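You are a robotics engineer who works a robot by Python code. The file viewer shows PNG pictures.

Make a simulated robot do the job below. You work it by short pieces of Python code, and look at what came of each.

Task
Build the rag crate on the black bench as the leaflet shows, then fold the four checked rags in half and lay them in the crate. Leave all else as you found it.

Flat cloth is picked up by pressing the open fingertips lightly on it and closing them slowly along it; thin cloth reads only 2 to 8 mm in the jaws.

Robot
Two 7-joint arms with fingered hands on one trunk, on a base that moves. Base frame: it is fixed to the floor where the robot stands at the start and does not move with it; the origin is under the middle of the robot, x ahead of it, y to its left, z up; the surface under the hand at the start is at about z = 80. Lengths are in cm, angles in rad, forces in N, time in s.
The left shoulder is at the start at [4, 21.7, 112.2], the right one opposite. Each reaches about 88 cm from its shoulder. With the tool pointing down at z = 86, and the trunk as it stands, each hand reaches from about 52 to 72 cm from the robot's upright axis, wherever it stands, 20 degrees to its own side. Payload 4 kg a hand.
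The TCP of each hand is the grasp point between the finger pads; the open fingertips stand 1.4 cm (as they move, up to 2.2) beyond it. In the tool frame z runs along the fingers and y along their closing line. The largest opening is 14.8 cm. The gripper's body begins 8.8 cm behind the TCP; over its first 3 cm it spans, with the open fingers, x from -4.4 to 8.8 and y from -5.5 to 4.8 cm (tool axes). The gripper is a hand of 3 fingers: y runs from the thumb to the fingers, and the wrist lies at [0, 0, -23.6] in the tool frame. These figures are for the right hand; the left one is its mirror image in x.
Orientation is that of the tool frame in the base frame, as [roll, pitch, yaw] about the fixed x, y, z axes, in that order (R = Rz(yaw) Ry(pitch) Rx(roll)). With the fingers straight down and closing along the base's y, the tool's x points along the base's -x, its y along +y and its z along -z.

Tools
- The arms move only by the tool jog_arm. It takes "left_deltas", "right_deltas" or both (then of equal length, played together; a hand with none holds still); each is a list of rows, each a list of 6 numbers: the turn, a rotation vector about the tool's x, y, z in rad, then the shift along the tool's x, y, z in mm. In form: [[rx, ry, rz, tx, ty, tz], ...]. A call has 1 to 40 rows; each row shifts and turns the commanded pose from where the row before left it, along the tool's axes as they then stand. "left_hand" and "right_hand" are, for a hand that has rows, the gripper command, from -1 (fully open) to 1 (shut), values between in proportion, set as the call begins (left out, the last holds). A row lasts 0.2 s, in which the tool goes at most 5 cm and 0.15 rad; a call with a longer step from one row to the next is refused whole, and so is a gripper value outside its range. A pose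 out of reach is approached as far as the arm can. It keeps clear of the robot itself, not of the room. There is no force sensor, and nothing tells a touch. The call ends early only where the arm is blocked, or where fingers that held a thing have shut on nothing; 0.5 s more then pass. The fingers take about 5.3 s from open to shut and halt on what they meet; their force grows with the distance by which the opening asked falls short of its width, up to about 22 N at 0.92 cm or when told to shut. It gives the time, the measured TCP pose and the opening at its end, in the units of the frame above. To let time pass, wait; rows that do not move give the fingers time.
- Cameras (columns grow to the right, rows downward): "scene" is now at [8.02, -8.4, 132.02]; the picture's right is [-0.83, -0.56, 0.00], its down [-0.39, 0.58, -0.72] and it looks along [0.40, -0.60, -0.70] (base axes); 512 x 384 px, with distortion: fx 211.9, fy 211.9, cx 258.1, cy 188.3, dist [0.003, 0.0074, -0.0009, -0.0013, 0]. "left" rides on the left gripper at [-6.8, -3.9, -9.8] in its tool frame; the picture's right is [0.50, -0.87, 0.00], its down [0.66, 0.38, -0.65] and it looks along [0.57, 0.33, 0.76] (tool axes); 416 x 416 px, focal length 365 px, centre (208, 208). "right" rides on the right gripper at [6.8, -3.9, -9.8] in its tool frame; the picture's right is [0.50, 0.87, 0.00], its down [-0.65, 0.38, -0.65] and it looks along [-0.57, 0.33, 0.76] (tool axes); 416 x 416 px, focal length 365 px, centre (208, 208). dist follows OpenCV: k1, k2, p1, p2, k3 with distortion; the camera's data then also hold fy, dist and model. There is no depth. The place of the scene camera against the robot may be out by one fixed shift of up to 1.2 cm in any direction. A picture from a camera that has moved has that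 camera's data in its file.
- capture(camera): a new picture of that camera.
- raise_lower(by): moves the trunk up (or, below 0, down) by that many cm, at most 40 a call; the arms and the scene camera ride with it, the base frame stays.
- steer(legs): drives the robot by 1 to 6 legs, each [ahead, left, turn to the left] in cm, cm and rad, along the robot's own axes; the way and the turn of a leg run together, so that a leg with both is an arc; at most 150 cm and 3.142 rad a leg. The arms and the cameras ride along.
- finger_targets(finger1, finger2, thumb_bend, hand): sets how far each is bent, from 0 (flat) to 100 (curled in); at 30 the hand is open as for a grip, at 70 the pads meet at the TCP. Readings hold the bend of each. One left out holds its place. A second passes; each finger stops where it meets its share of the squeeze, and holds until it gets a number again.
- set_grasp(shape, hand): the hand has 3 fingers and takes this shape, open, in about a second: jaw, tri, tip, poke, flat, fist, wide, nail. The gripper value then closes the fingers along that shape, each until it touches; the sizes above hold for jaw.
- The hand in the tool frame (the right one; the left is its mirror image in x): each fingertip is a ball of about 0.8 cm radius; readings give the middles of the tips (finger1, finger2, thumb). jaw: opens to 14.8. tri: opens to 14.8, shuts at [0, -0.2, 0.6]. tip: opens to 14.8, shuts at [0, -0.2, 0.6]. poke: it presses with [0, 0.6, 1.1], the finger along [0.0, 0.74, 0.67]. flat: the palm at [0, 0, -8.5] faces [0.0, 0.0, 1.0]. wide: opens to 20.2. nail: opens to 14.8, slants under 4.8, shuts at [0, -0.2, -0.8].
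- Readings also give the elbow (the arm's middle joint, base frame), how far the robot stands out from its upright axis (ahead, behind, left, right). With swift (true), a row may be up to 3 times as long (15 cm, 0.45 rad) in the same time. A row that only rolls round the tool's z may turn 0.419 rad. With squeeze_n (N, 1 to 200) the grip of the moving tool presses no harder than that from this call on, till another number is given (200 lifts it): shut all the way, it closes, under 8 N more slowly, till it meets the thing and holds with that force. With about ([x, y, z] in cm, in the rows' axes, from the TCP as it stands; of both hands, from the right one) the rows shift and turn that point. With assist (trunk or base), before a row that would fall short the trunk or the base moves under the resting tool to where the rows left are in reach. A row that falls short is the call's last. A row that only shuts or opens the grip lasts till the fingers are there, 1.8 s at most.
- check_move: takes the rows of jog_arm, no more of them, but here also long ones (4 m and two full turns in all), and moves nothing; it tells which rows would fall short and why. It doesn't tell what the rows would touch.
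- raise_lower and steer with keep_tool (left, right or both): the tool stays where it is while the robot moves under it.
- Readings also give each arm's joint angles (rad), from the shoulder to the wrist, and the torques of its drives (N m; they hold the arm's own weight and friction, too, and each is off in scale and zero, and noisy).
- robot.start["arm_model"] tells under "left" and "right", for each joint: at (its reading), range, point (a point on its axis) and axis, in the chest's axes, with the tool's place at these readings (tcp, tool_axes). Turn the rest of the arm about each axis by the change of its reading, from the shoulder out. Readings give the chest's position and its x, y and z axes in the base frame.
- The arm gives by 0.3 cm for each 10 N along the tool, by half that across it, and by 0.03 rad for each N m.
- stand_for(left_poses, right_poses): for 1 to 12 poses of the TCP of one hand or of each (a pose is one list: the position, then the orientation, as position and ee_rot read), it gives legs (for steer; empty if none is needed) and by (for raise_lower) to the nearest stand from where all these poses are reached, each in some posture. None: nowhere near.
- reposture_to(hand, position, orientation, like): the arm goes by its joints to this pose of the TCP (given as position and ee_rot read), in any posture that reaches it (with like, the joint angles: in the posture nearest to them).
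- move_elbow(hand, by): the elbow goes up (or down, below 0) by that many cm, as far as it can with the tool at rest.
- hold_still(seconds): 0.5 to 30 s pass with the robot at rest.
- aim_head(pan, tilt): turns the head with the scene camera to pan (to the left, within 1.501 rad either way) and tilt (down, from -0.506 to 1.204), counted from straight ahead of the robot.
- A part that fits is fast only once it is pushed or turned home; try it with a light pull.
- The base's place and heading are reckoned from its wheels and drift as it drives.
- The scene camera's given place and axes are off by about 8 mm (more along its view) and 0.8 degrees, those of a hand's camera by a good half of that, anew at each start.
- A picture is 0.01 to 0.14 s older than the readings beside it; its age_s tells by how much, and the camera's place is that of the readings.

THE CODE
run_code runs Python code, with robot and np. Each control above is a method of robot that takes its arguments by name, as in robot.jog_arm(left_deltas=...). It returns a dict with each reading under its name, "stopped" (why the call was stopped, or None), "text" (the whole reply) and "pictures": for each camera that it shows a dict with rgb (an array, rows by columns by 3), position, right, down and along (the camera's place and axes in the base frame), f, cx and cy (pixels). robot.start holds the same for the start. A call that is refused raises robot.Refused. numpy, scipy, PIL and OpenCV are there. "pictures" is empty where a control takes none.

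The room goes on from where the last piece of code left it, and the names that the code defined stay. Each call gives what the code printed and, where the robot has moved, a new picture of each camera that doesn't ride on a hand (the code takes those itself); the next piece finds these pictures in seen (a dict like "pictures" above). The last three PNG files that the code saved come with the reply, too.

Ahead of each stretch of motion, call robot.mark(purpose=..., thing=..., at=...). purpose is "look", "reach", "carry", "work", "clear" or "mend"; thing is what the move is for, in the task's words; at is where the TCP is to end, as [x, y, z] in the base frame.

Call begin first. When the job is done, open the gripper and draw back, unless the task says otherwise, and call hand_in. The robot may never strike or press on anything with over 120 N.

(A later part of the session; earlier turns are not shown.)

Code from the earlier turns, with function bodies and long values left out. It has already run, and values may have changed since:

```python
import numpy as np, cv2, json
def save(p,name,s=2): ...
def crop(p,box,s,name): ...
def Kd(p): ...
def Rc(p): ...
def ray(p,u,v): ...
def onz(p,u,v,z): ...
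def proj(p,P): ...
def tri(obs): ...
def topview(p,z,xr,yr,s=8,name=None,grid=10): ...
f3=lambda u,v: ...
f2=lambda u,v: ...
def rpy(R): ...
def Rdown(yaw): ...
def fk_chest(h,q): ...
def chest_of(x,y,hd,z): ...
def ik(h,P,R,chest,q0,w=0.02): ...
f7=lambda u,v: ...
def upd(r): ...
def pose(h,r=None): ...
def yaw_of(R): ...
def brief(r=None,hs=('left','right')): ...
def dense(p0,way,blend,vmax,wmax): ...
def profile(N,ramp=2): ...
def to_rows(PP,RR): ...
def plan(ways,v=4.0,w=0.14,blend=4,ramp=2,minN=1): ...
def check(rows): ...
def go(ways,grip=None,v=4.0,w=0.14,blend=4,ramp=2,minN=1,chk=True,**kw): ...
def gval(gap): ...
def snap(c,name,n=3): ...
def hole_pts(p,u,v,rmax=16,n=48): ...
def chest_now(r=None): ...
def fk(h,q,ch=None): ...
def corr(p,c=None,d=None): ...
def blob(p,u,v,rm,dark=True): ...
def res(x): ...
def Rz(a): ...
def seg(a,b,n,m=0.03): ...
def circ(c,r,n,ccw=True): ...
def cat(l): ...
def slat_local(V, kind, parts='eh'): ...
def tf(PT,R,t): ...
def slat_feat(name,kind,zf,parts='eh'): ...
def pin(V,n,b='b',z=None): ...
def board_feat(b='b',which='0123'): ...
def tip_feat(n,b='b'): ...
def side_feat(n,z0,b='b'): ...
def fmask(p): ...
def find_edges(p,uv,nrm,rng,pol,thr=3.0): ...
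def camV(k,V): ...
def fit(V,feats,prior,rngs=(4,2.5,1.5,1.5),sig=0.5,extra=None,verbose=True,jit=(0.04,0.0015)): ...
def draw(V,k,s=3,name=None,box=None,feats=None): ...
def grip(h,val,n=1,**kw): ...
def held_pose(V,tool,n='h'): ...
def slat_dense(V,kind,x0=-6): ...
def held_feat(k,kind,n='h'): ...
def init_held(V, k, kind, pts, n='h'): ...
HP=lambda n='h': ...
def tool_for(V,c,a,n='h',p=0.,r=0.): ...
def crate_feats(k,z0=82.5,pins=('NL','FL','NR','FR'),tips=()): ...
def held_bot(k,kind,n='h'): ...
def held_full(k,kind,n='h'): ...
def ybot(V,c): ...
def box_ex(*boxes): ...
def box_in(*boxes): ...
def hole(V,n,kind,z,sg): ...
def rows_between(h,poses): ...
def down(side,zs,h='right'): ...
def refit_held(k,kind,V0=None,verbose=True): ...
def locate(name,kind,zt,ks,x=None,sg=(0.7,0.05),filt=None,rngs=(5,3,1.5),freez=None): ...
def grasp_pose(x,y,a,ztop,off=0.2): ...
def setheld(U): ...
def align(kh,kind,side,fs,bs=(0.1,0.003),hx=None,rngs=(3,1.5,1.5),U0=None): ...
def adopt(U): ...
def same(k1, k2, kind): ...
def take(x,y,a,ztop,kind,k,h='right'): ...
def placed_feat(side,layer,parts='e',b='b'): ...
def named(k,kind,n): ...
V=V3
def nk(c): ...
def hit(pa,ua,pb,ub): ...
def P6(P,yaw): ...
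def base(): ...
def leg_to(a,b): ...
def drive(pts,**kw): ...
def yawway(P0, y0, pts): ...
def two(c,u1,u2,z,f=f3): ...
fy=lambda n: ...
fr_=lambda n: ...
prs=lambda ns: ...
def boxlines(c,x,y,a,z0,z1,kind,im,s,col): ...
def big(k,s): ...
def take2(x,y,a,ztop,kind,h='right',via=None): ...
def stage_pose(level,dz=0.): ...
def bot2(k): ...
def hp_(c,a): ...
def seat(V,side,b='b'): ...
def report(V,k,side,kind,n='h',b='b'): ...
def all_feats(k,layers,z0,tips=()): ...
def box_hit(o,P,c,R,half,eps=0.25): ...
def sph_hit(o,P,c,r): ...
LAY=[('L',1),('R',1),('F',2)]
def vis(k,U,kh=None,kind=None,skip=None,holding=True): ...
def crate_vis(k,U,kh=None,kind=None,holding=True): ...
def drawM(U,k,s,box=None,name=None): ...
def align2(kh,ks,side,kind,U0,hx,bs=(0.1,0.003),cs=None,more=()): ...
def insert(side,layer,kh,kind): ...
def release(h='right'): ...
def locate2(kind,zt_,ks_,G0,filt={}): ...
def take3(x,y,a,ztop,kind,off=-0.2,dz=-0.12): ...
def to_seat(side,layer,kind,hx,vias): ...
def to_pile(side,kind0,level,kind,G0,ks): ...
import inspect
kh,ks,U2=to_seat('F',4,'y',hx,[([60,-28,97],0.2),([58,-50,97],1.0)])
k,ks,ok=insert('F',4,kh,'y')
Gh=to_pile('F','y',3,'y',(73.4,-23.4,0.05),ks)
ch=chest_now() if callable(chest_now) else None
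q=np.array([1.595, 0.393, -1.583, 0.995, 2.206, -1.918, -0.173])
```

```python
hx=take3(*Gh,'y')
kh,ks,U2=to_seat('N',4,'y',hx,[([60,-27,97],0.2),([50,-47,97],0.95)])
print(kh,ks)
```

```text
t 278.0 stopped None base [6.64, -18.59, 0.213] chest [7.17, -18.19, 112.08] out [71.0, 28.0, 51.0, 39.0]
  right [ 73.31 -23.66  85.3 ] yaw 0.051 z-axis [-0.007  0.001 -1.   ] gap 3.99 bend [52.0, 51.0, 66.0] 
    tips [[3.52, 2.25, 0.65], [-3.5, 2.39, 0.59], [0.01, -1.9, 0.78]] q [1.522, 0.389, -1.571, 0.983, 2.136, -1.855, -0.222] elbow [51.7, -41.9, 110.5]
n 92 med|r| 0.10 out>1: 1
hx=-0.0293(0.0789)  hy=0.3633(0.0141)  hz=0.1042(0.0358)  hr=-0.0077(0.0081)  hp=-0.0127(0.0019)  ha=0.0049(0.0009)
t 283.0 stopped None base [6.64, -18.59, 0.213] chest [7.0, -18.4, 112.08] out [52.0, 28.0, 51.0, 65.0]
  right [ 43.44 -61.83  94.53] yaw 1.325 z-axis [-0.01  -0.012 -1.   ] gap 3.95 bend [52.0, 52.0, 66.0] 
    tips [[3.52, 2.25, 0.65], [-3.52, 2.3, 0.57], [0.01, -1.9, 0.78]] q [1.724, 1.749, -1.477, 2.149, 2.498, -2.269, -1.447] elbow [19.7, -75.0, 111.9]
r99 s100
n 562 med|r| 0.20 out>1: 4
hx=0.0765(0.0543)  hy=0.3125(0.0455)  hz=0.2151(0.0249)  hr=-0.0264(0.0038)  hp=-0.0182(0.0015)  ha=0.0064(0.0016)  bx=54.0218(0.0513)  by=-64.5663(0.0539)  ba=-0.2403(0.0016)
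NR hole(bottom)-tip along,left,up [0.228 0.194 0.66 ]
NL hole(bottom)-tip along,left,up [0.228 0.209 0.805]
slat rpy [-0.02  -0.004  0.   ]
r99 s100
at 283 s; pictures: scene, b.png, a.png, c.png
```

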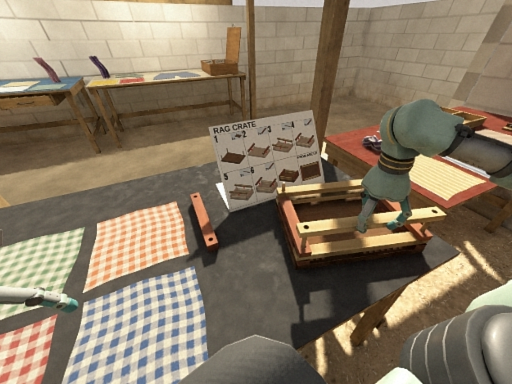

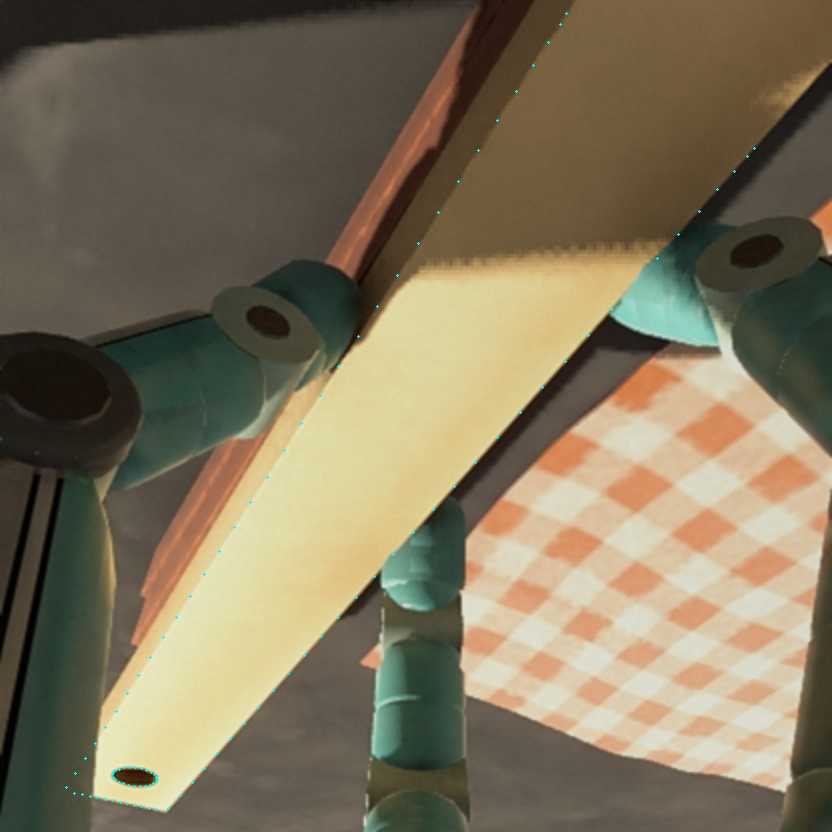

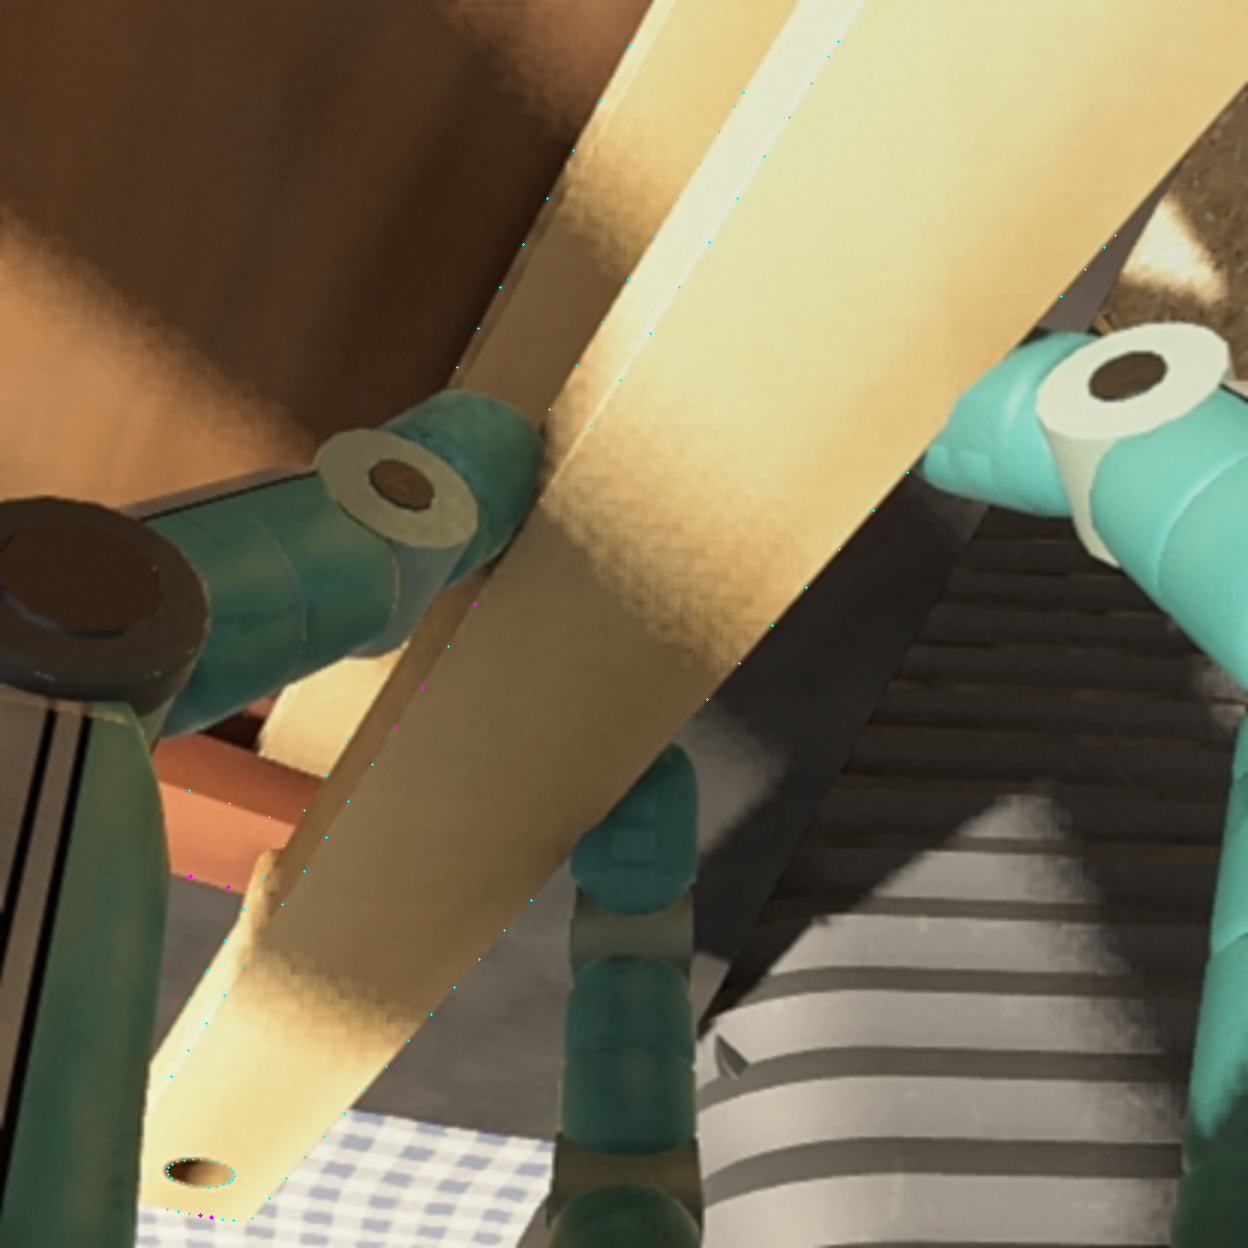

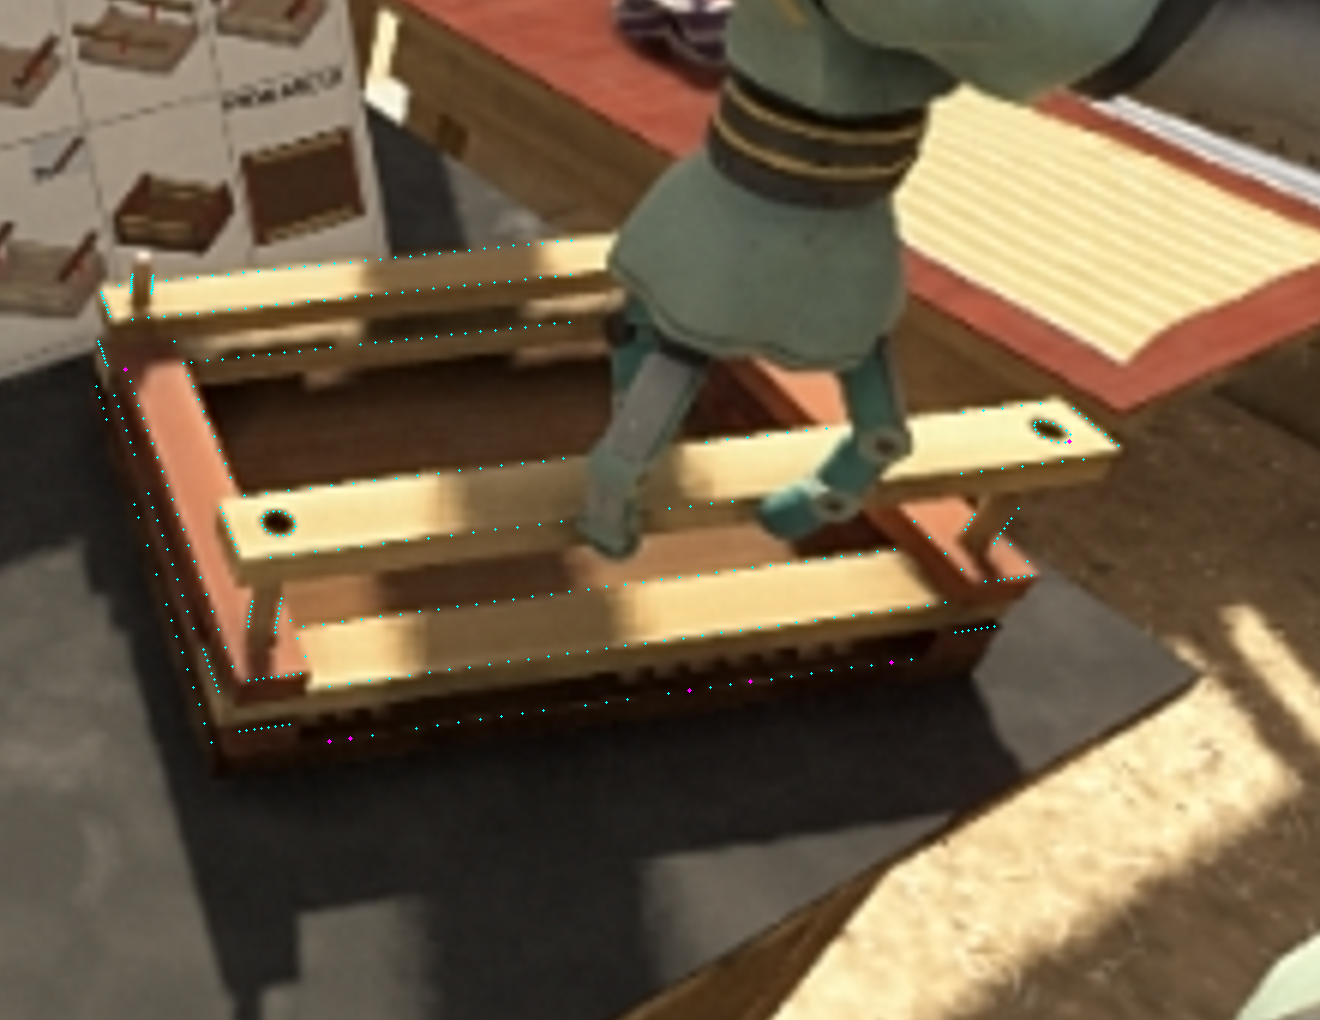

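```python
adopt(U2); k,ks,ok=insert('N',4,kh,'y'); assert ok
LAY.append(('N',4)); Gh=to_pile('N','r',2,'r',(73.5,-23.4,0.05),ks); print(Gh)
```

```text
t 285.0 stopped None base [6.64, -18.59, 0.213] chest [6.94, -18.38, 112.08] out [52.0, 28.0, 51.0, 64.0]
  right [ 43.52 -62.09  92.31] yaw 1.325 z-axis [-0.028 -0.01  -1.   ] gap 4.03 bend [52.0, 52.0, 65.0] 
    tips [[3.51, 2.32, 0.47], [-3.52, 2.3, 0.57], [-0.01, -1.94, 0.78]] q [1.707, 1.751, -1.543, 2.136, 2.402, -2.173, -1.529] elbow [19.6, -75.0, 111.8]
change in hand [ 0.093 -0.047  0.07  -0.002  0.007 -0.001]
[5.92, -2.56, 8.48, -0.39, -1.24, -0.3, -0.08] [4.02, -3.42, 8.26, 0.31, -0.1, -0.08, -0.07]
t 286.4 stopped None base [6.64, -18.59, 0.213] chest [6.87, -18.36, 112.09] out [52.0, 28.0, 51.0, 64.0]
  right [ 43.57 -62.06  89.02] yaw 1.327 z-axis [-0.028 -0.011 -1.   ] gap 3.99 bend [52.0, 52.0, 65.0] 
    tips [[3.48, 2.28, 0.58], [-3.52, 2.3, 0.57], [-0.05, -1.9, 0.57]] q [1.761, 1.758, -1.707, 2.14, 2.258, -2.04, -1.611] elbow [19.4, -75.0, 111.0]
change in hand [-0.009 -0.005  0.12  -0.017  0.005 -0.002]
[4.98, -5.93, 8.82, -0.76, -1.84, 0.04, -0.07]
n 95 med|r| 0.10 out>1: 0
Gx=73.2997(0.0402)  Gy=-23.4310(0.0222)  Ga=0.0445(0.0027)
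t 291.9 stopped None base [6.64, -18.59, 0.213] chest [7.18, -18.18, 112.13] out [72.0, 28.0, 51.0, 40.0]
  right [ 73.36 -23.66  87.46] yaw 0.044 z-axis [-0.002  0.004 -1.   ] gap 7.84 bend [39.0, 39.0, 51.0] 
    tips [[5.6, 3.34, 0.55], [-5.71, 3.31, 0.57], [0.03, -3.99, 0.64]] q [1.576, 0.394, -1.616, 0.995, 2.19, -1.857, -0.208] elbow [51.7, -42.1, 112.3]
n 162 med|r| 0.10 out>1: 1
Gx=73.3614(0.0785)  Gy=-23.4174(0.0616)  Ga=0.0453(0.0018)  Gz=83.5878(0.0691)
[ 73.361 -23.417   0.045  83.588]
at 292 s; pictures: scene, a.png, c.png, b.png
```

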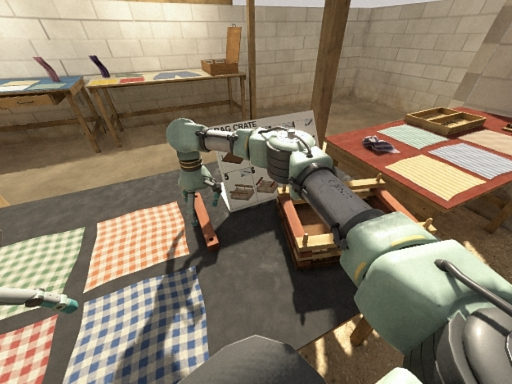

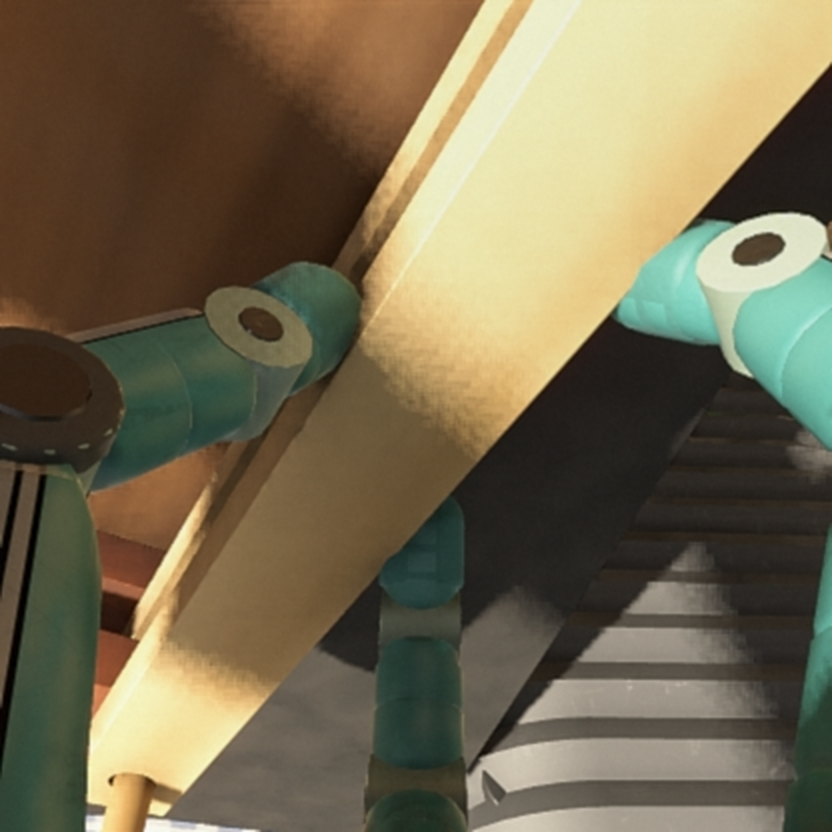

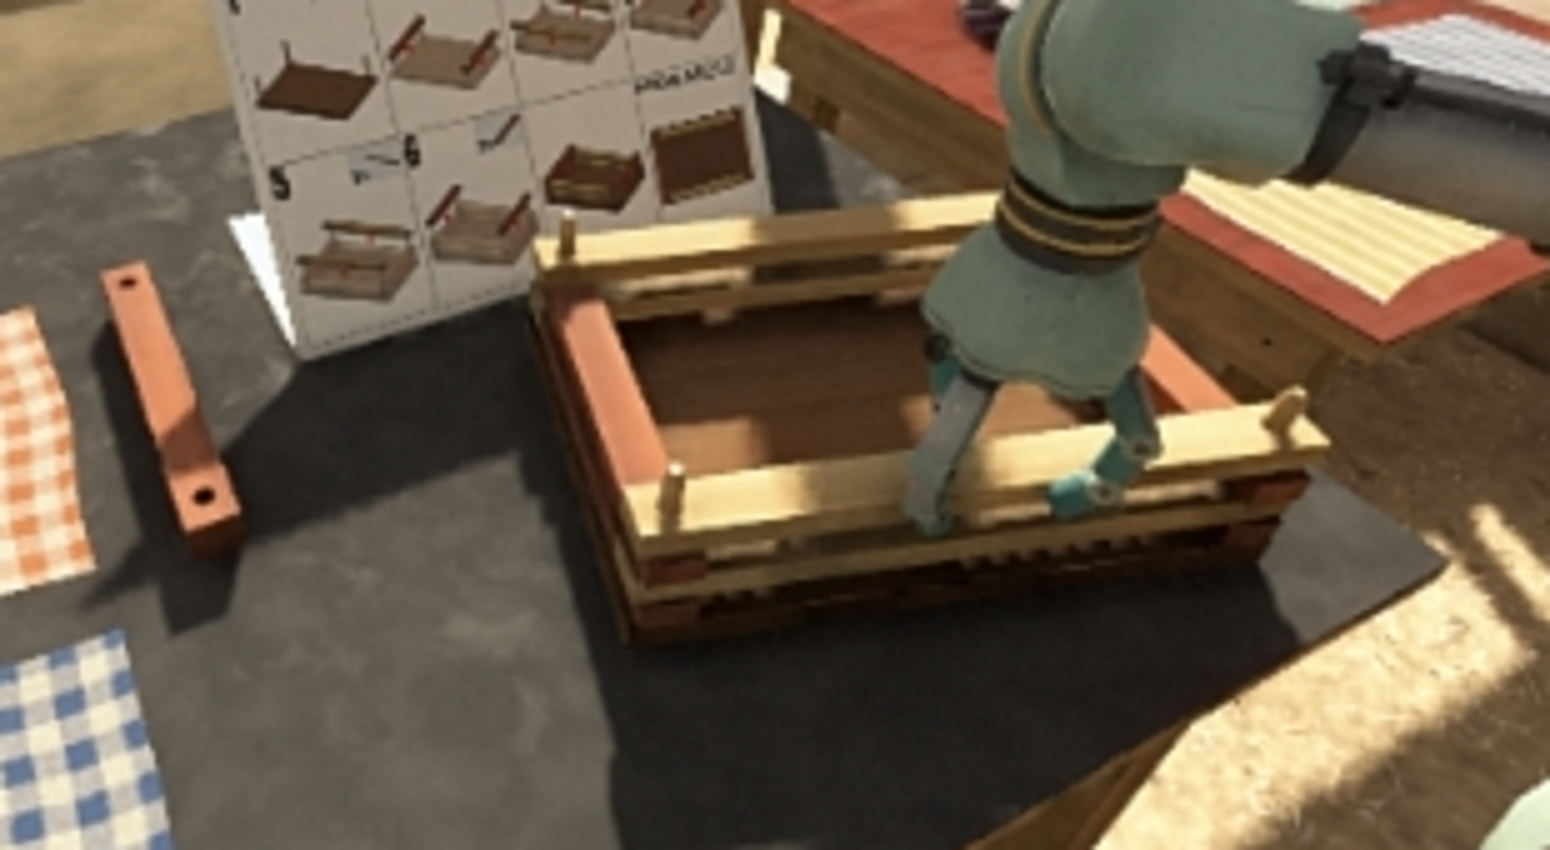

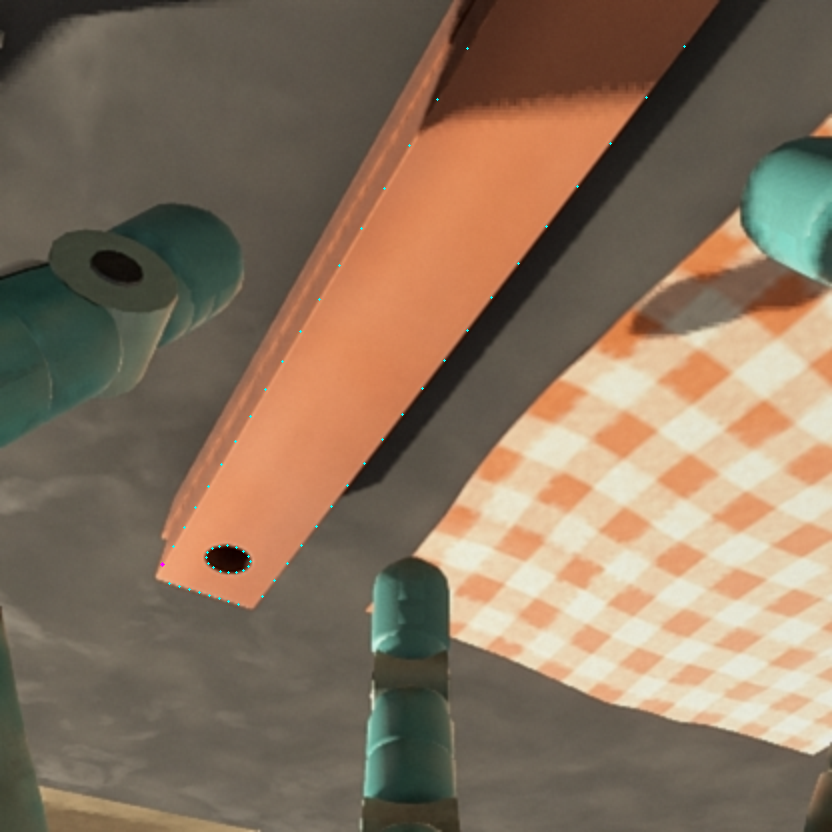

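```python
hx=take3(*Gh,'r')
kh,ks,U2=to_seat('L',5,'r',hx,[([64,-27,97],0.02)])
print(kh,ks)
```

```text
t 294.4 stopped None base [6.64, -18.59, 0.213] chest [7.19, -18.19, 112.13] out [71.0, 28.0, 51.0, 39.0]
  right [ 73.39 -23.68  83.46] yaw 0.046 z-axis [ 0.    -0.009 -1.   ] gap 3.99 bend [51.0, 51.0, 66.0] 
    tips [[3.53, 2.43, 0.63], [-3.55, 2.42, 0.51], [0.07, -1.81, 0.66]] q [1.508, 0.382, -1.613, 0.976, 2.108, -1.794, -0.243] elbow [51.7, -41.6, 109.9]
n 94 med|r| 0.10 out>1: 0
hx=0.0207(0.0612)  hy=0.3503(0.0130)  hz=0.2263(0.0327)  hr=0.0045(0.0078)  hp=-0.0070(0.0021)  ha=0.0031(0.0010)
t 297.6 stopped None base [6.64, -18.59, 0.213] chest [7.11, -18.32, 112.13] out [52.0, 28.0, 51.0, 62.0]
  right [ 57.85 -48.54  94.47] yaw -0.241 z-axis [-0.01   0.001 -1.   ] gap 3.95 bend [52.0, 51.0, 65.0] 
    tips [[3.53, 2.43, 0.63], [-3.59, 2.42, 0.63], [0.07, -1.81, 0.66]] q [1.848, 1.208, -1.731, 1.854, 2.368, -2.016, 0.201] elbow [37.3, -67.6, 116.1]
r106 s107
n 443 med|r| 0.16 out>1: 0
hx=0.0641(0.0534)  hy=0.3986(0.0472)  hz=0.2381(0.0405)  hr=0.0056(0.0031)  hp=-0.0097(0.0016)  ha=0.0013(0.0018)  bx=54.0713(0.0600)  by=-64.6365(0.0489)  ba=-0.2387(0.0016)
NL hole(bottom)-tip along,left,up [-0.067 -0.05   0.696]
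FL hole(bottom)-tip along,left,up [-0.067 -0.063  0.69 ]
slat rpy [ 0.004  0.    -0.001]
r106 s107
at 298 s; pictures: scene, b.png, a.png, c.png
```

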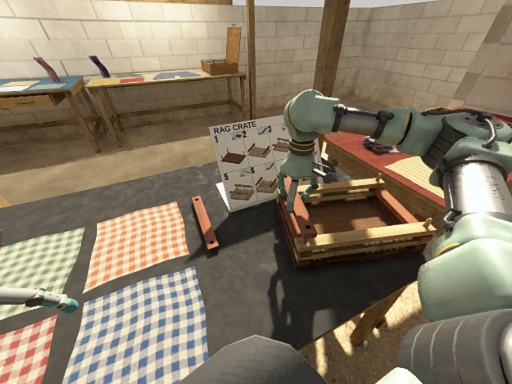

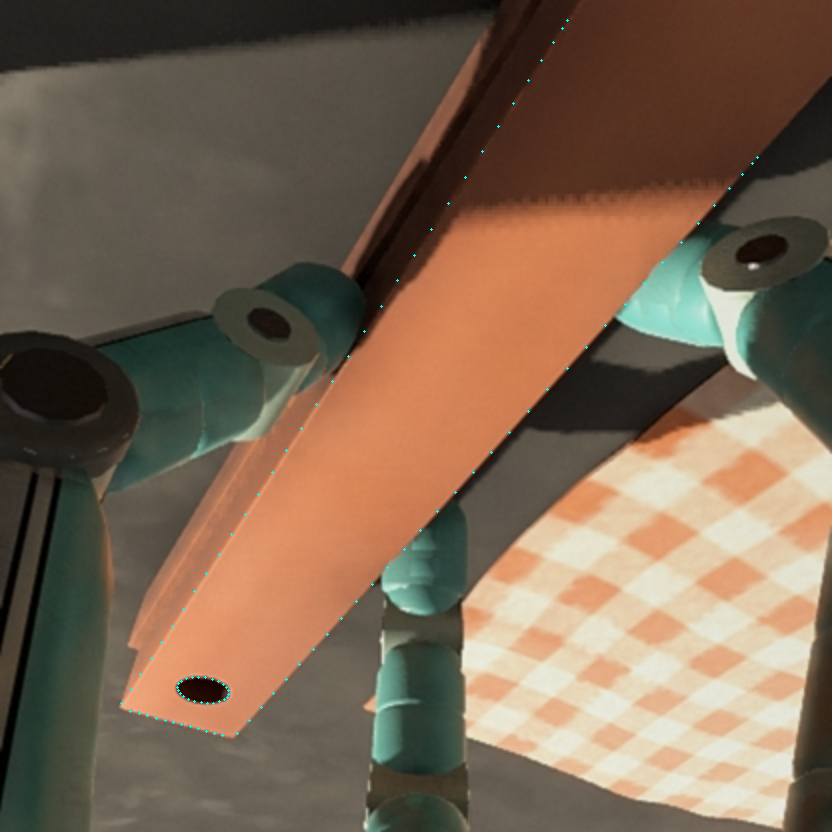

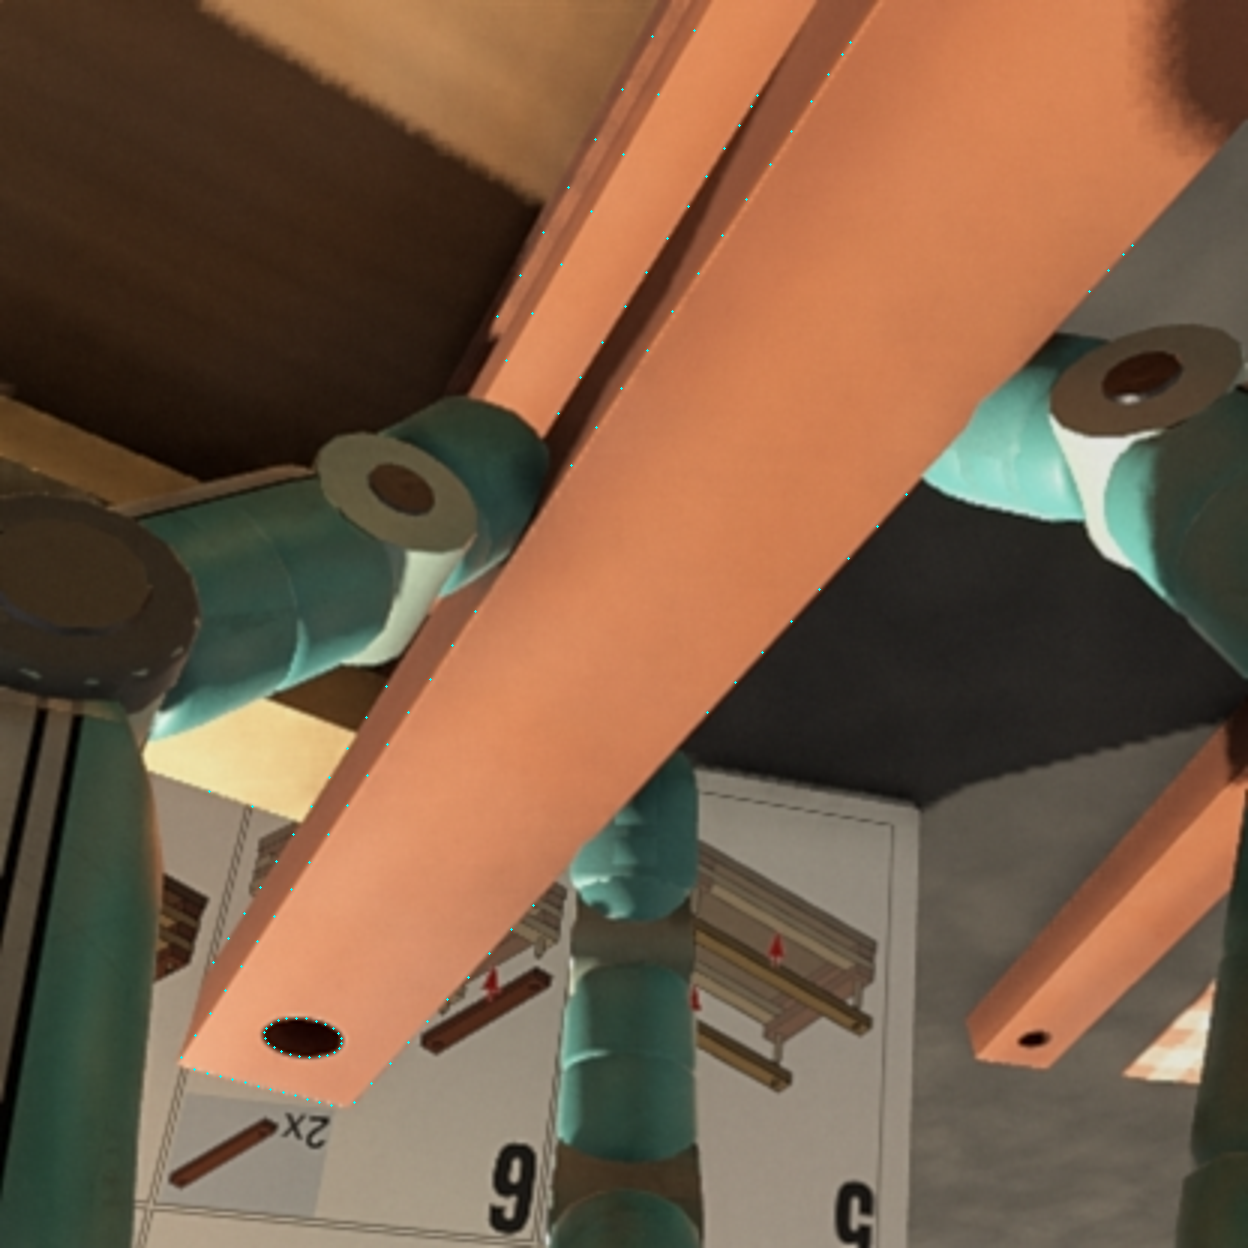

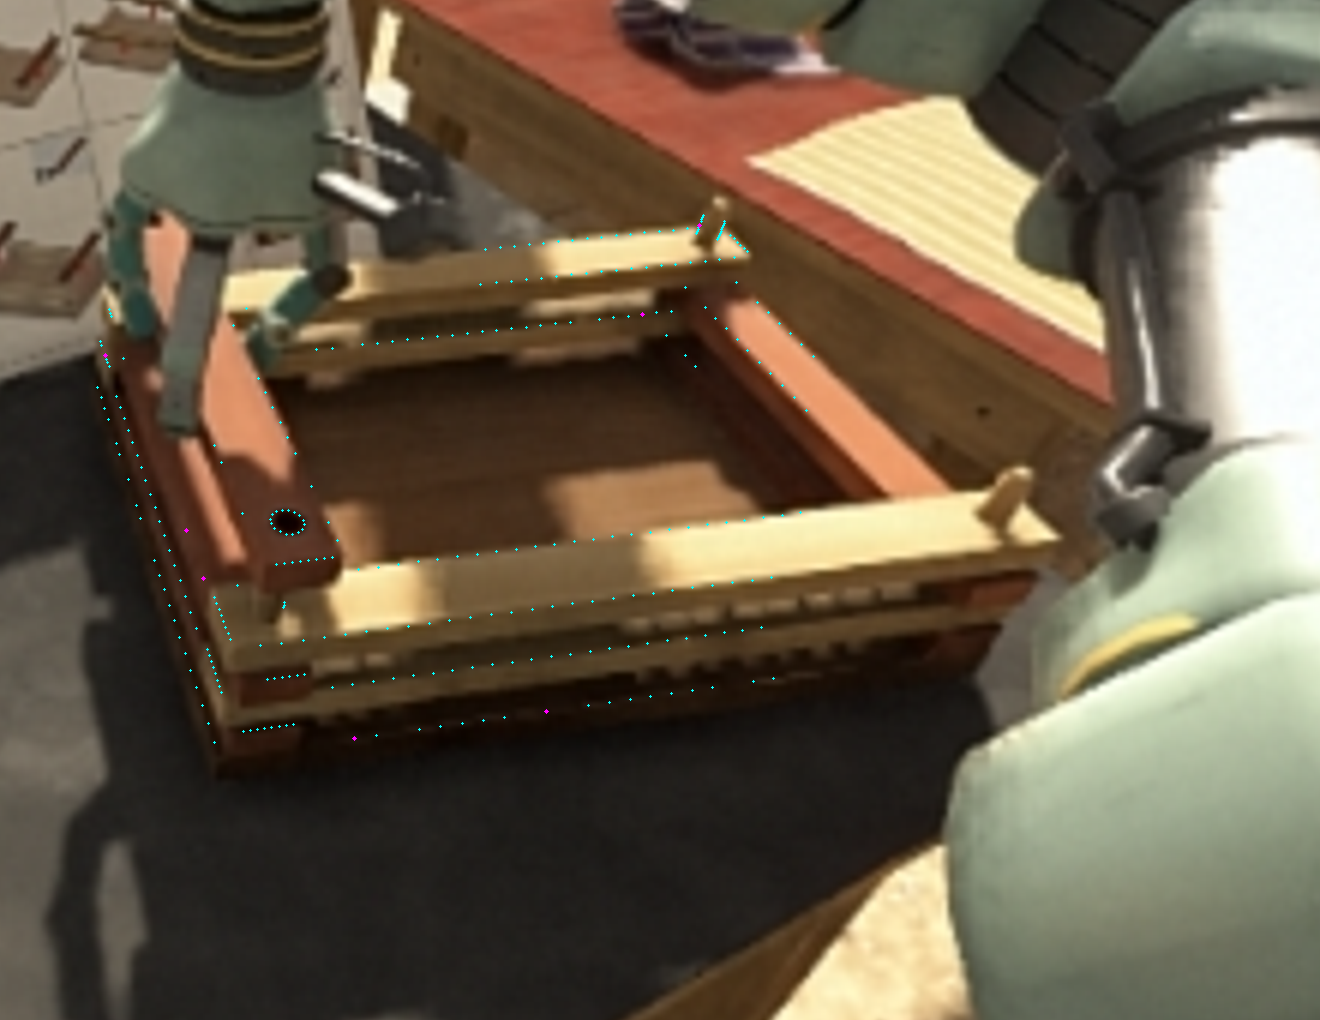

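```python
adopt(U2); k,ks,ok=insert('L',5,kh,'r'); assert ok
LAY.append(('L',5)); Gh=to_pile('L','r',1,'r',(73.7,-23.4,0.05),ks); print(Gh)
```

```text
t 300.0 stopped None base [6.64, -18.59, 0.213] chest [7.1, -18.34, 112.13] out [52.0, 28.0, 51.0, 62.0]
  right [ 57.94 -48.41  92.25] yaw -0.241 z-axis [-0.01   0.001 -1.   ] gap 3.95 bend [52.0, 51.0, 65.0] 
    tips [[3.53, 2.43, 0.63], [-3.59, 2.42, 0.63], [0.07, -1.81, 0.66]] q [1.789, 1.21, -1.724, 1.862, 2.3, -1.953, 0.175] elbow [37.4, -67.6, 115.1]
change in hand [-0.033 -0.001  0.009 -0.002 -0.    -0.   ]
[16.11, -4.23, 8.65, 0.76, -0.04, -0.03, -0.01] [16.13, -3.97, 8.62, 0.43, -0.1, -0.09, -0.02]
t 301.0 stopped None base [6.64, -18.59, 0.213] chest [7.1, -18.34, 112.13] out [52.0, 28.0, 51.0, 62.0]
  right [ 57.93 -48.43  90.73] yaw -0.241 z-axis [-0.01   0.001 -1.   ] gap 3.95 bend [52.0, 51.0, 65.0] 
    tips [[3.53, 2.43, 0.63], [-3.59, 2.42, 0.63], [0.07, -1.81, 0.66]] q [1.747, 1.213, -1.723, 1.866, 2.255, -1.911, 0.152] elbow [37.4, -67.7, 114.5]
change in hand [-0.076 -0.004  0.021 -0.006 -0.001  0.   ]
[14.97, -2.9, 8.79, 0.14, -0.11, 0.0, -0.06]
n 99 med|r| 0.10 out>1: 0
Gx=73.6707(0.0411)  Gy=-23.5129(0.0217)  Ga=0.0414(0.0027)
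t 305.3 stopped None base [6.64, -18.59, 0.213] chest [7.18, -18.18, 112.14] out [72.0, 28.0, 51.0, 39.0]
  right [ 73.71 -23.74  85.65] yaw 0.037 z-axis [ 0.    -0.006 -1.   ] gap 7.88 bend [39.0, 39.0, 52.0] 
    tips [[5.72, 3.3, 0.56], [-5.73, 3.26, 0.61], [-0.03, -4.19, 0.57]] q [1.546, 0.382, -1.616, 0.965, 2.152, -1.827, -0.23] elbow [51.7, -41.6, 111.2]
n 162 med|r| 0.10 out>1: 1
Gx=73.8108(0.0786)  Gy=-23.4928(0.0619)  Ga=0.0411(0.0018)  Gz=81.7410(0.0696)
[ 73.811 -23.493   0.041  81.741]
at 305 s; pictures: scene, a.png, c.png, b.png
```

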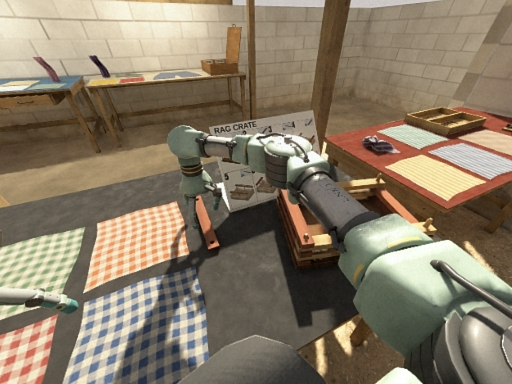

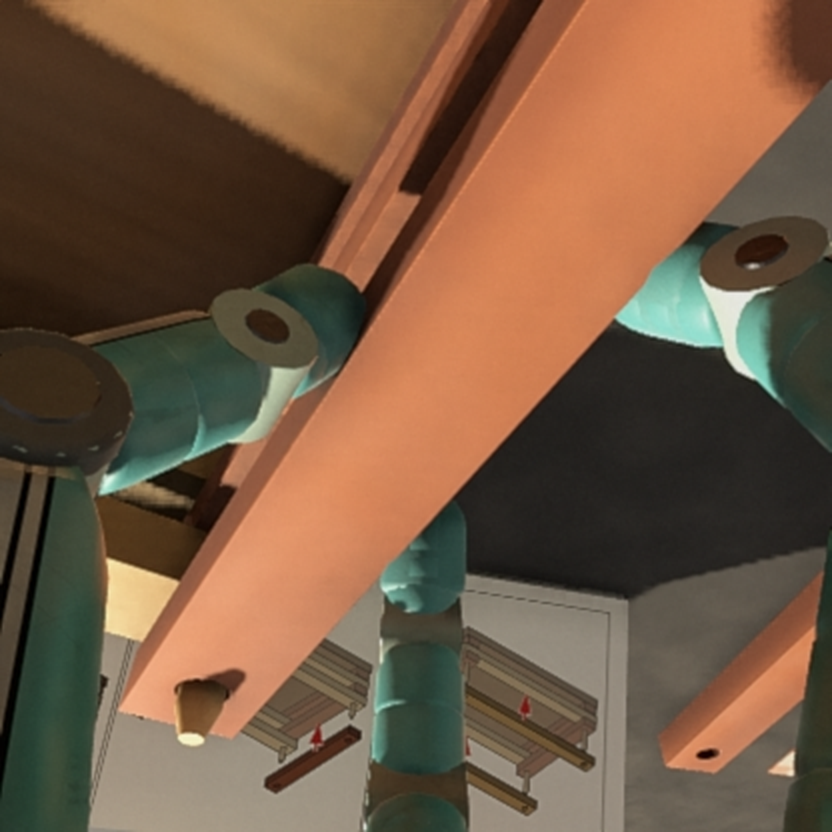

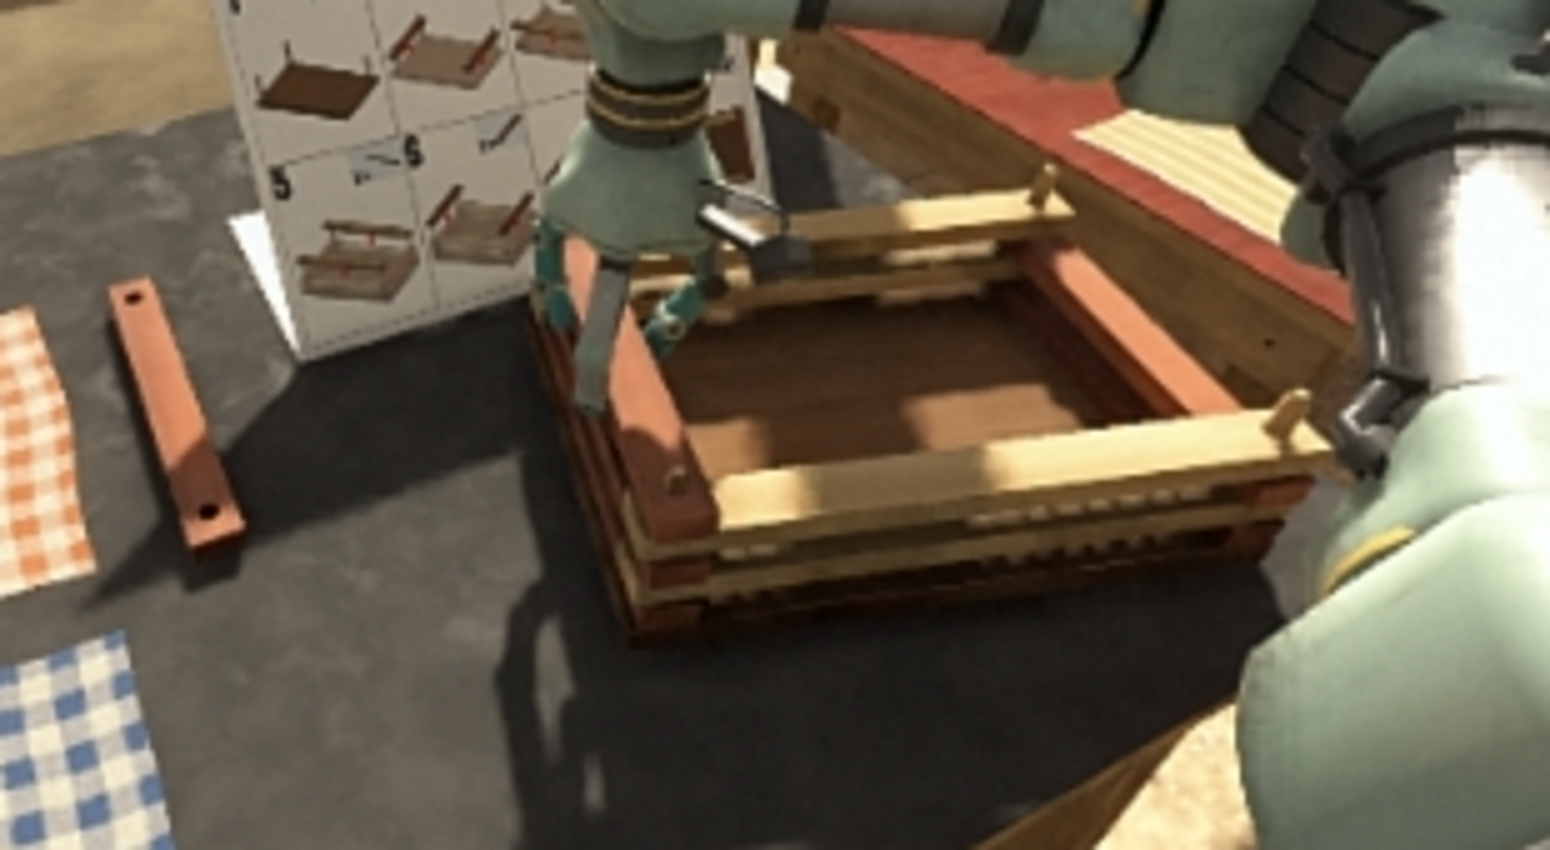

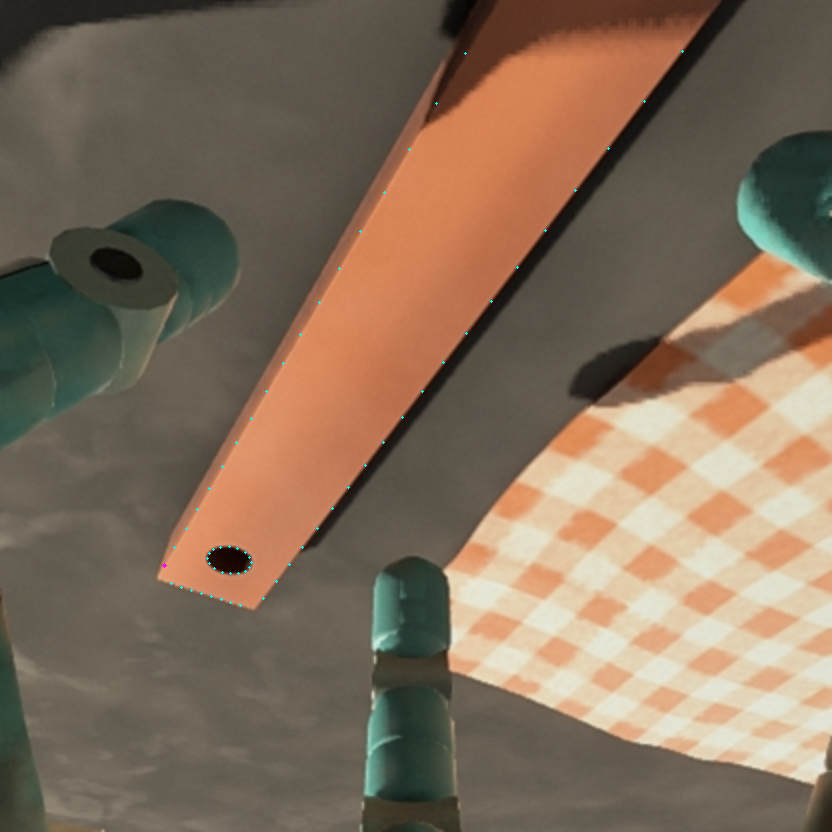

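```python
G1=Gh.copy(); G1[3]=81.78
hx=take3(*G1,'r',dz=-0.03)
kh,ks,U2=to_seat('R',5,'r',hx,[([64,-27,97],0.02)])
print(kh,ks)
```

```text
t 308.0 stopped None base [6.64, -18.6, 0.213] chest [7.17, -18.19, 112.14] out [72.0, 28.0, 51.0, 39.0]
  right [ 73.87 -23.72  81.76] yaw 0.046 z-axis [ 0.    -0.004 -1.   ] gap 3.95 bend [52.0, 52.0, 66.0] 
    tips [[3.49, 2.22, 0.62], [-3.43, 2.08, 0.63], [0.01, -1.93, 0.79]] q [1.477, 0.365, -1.604, 0.923, 2.08, -1.761, -0.291] elbow [51.6, -41.0, 108.8]
n 93 med|r| 0.10 out>1: 0
hx=-0.0615(0.0593)  hy=0.2579(0.0122)  hz=0.0186(0.0320)  hr=0.0022(0.0074)  hp=-0.0069(0.0021)  ha=-0.0011(0.0010)
t 313.3 stopped None base [6.64, -18.59, 0.213] chest [7.03, -18.45, 112.17] out [52.0, 28.0, 51.0, 77.0]
  right [ 50.   -81.44  94.62] yaw -0.241 z-axis [-0.008  0.006 -1.   ] gap 3.95 bend [52.0, 52.0, 66.0] 
    tips [[3.49, 2.22, 0.62], [-3.43, 2.08, 0.63], [0.01, -1.93, 0.79]] q [1.873, 1.644, -1.618, 1.281, 2.309, -2.285, -0.654] elbow [23.5, -74.3, 112.2]
r113 s114
n 724 med|r| 0.17 out>1: 2
hx=-0.0220(0.0523)  hy=0.2304(0.0461)  hz=0.0391(0.0281)  hr=0.0170(0.0030)  hp=-0.0095(0.0016)  ha=0.0021(0.0014)  bx=54.1328(0.0494)  by=-64.6263(0.0465)  ba=-0.2380(0.0012)
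NR hole(bottom)-tip along,left,up [-0.073 -0.044  0.642]
FR hole(bottom)-tip along,left,up [-0.073 -0.057  0.652]
slat rpy [ 0.021 -0.    -0.001]
r113 s114
at 313 s; pictures: scene, b.png, a.png, c.png
```

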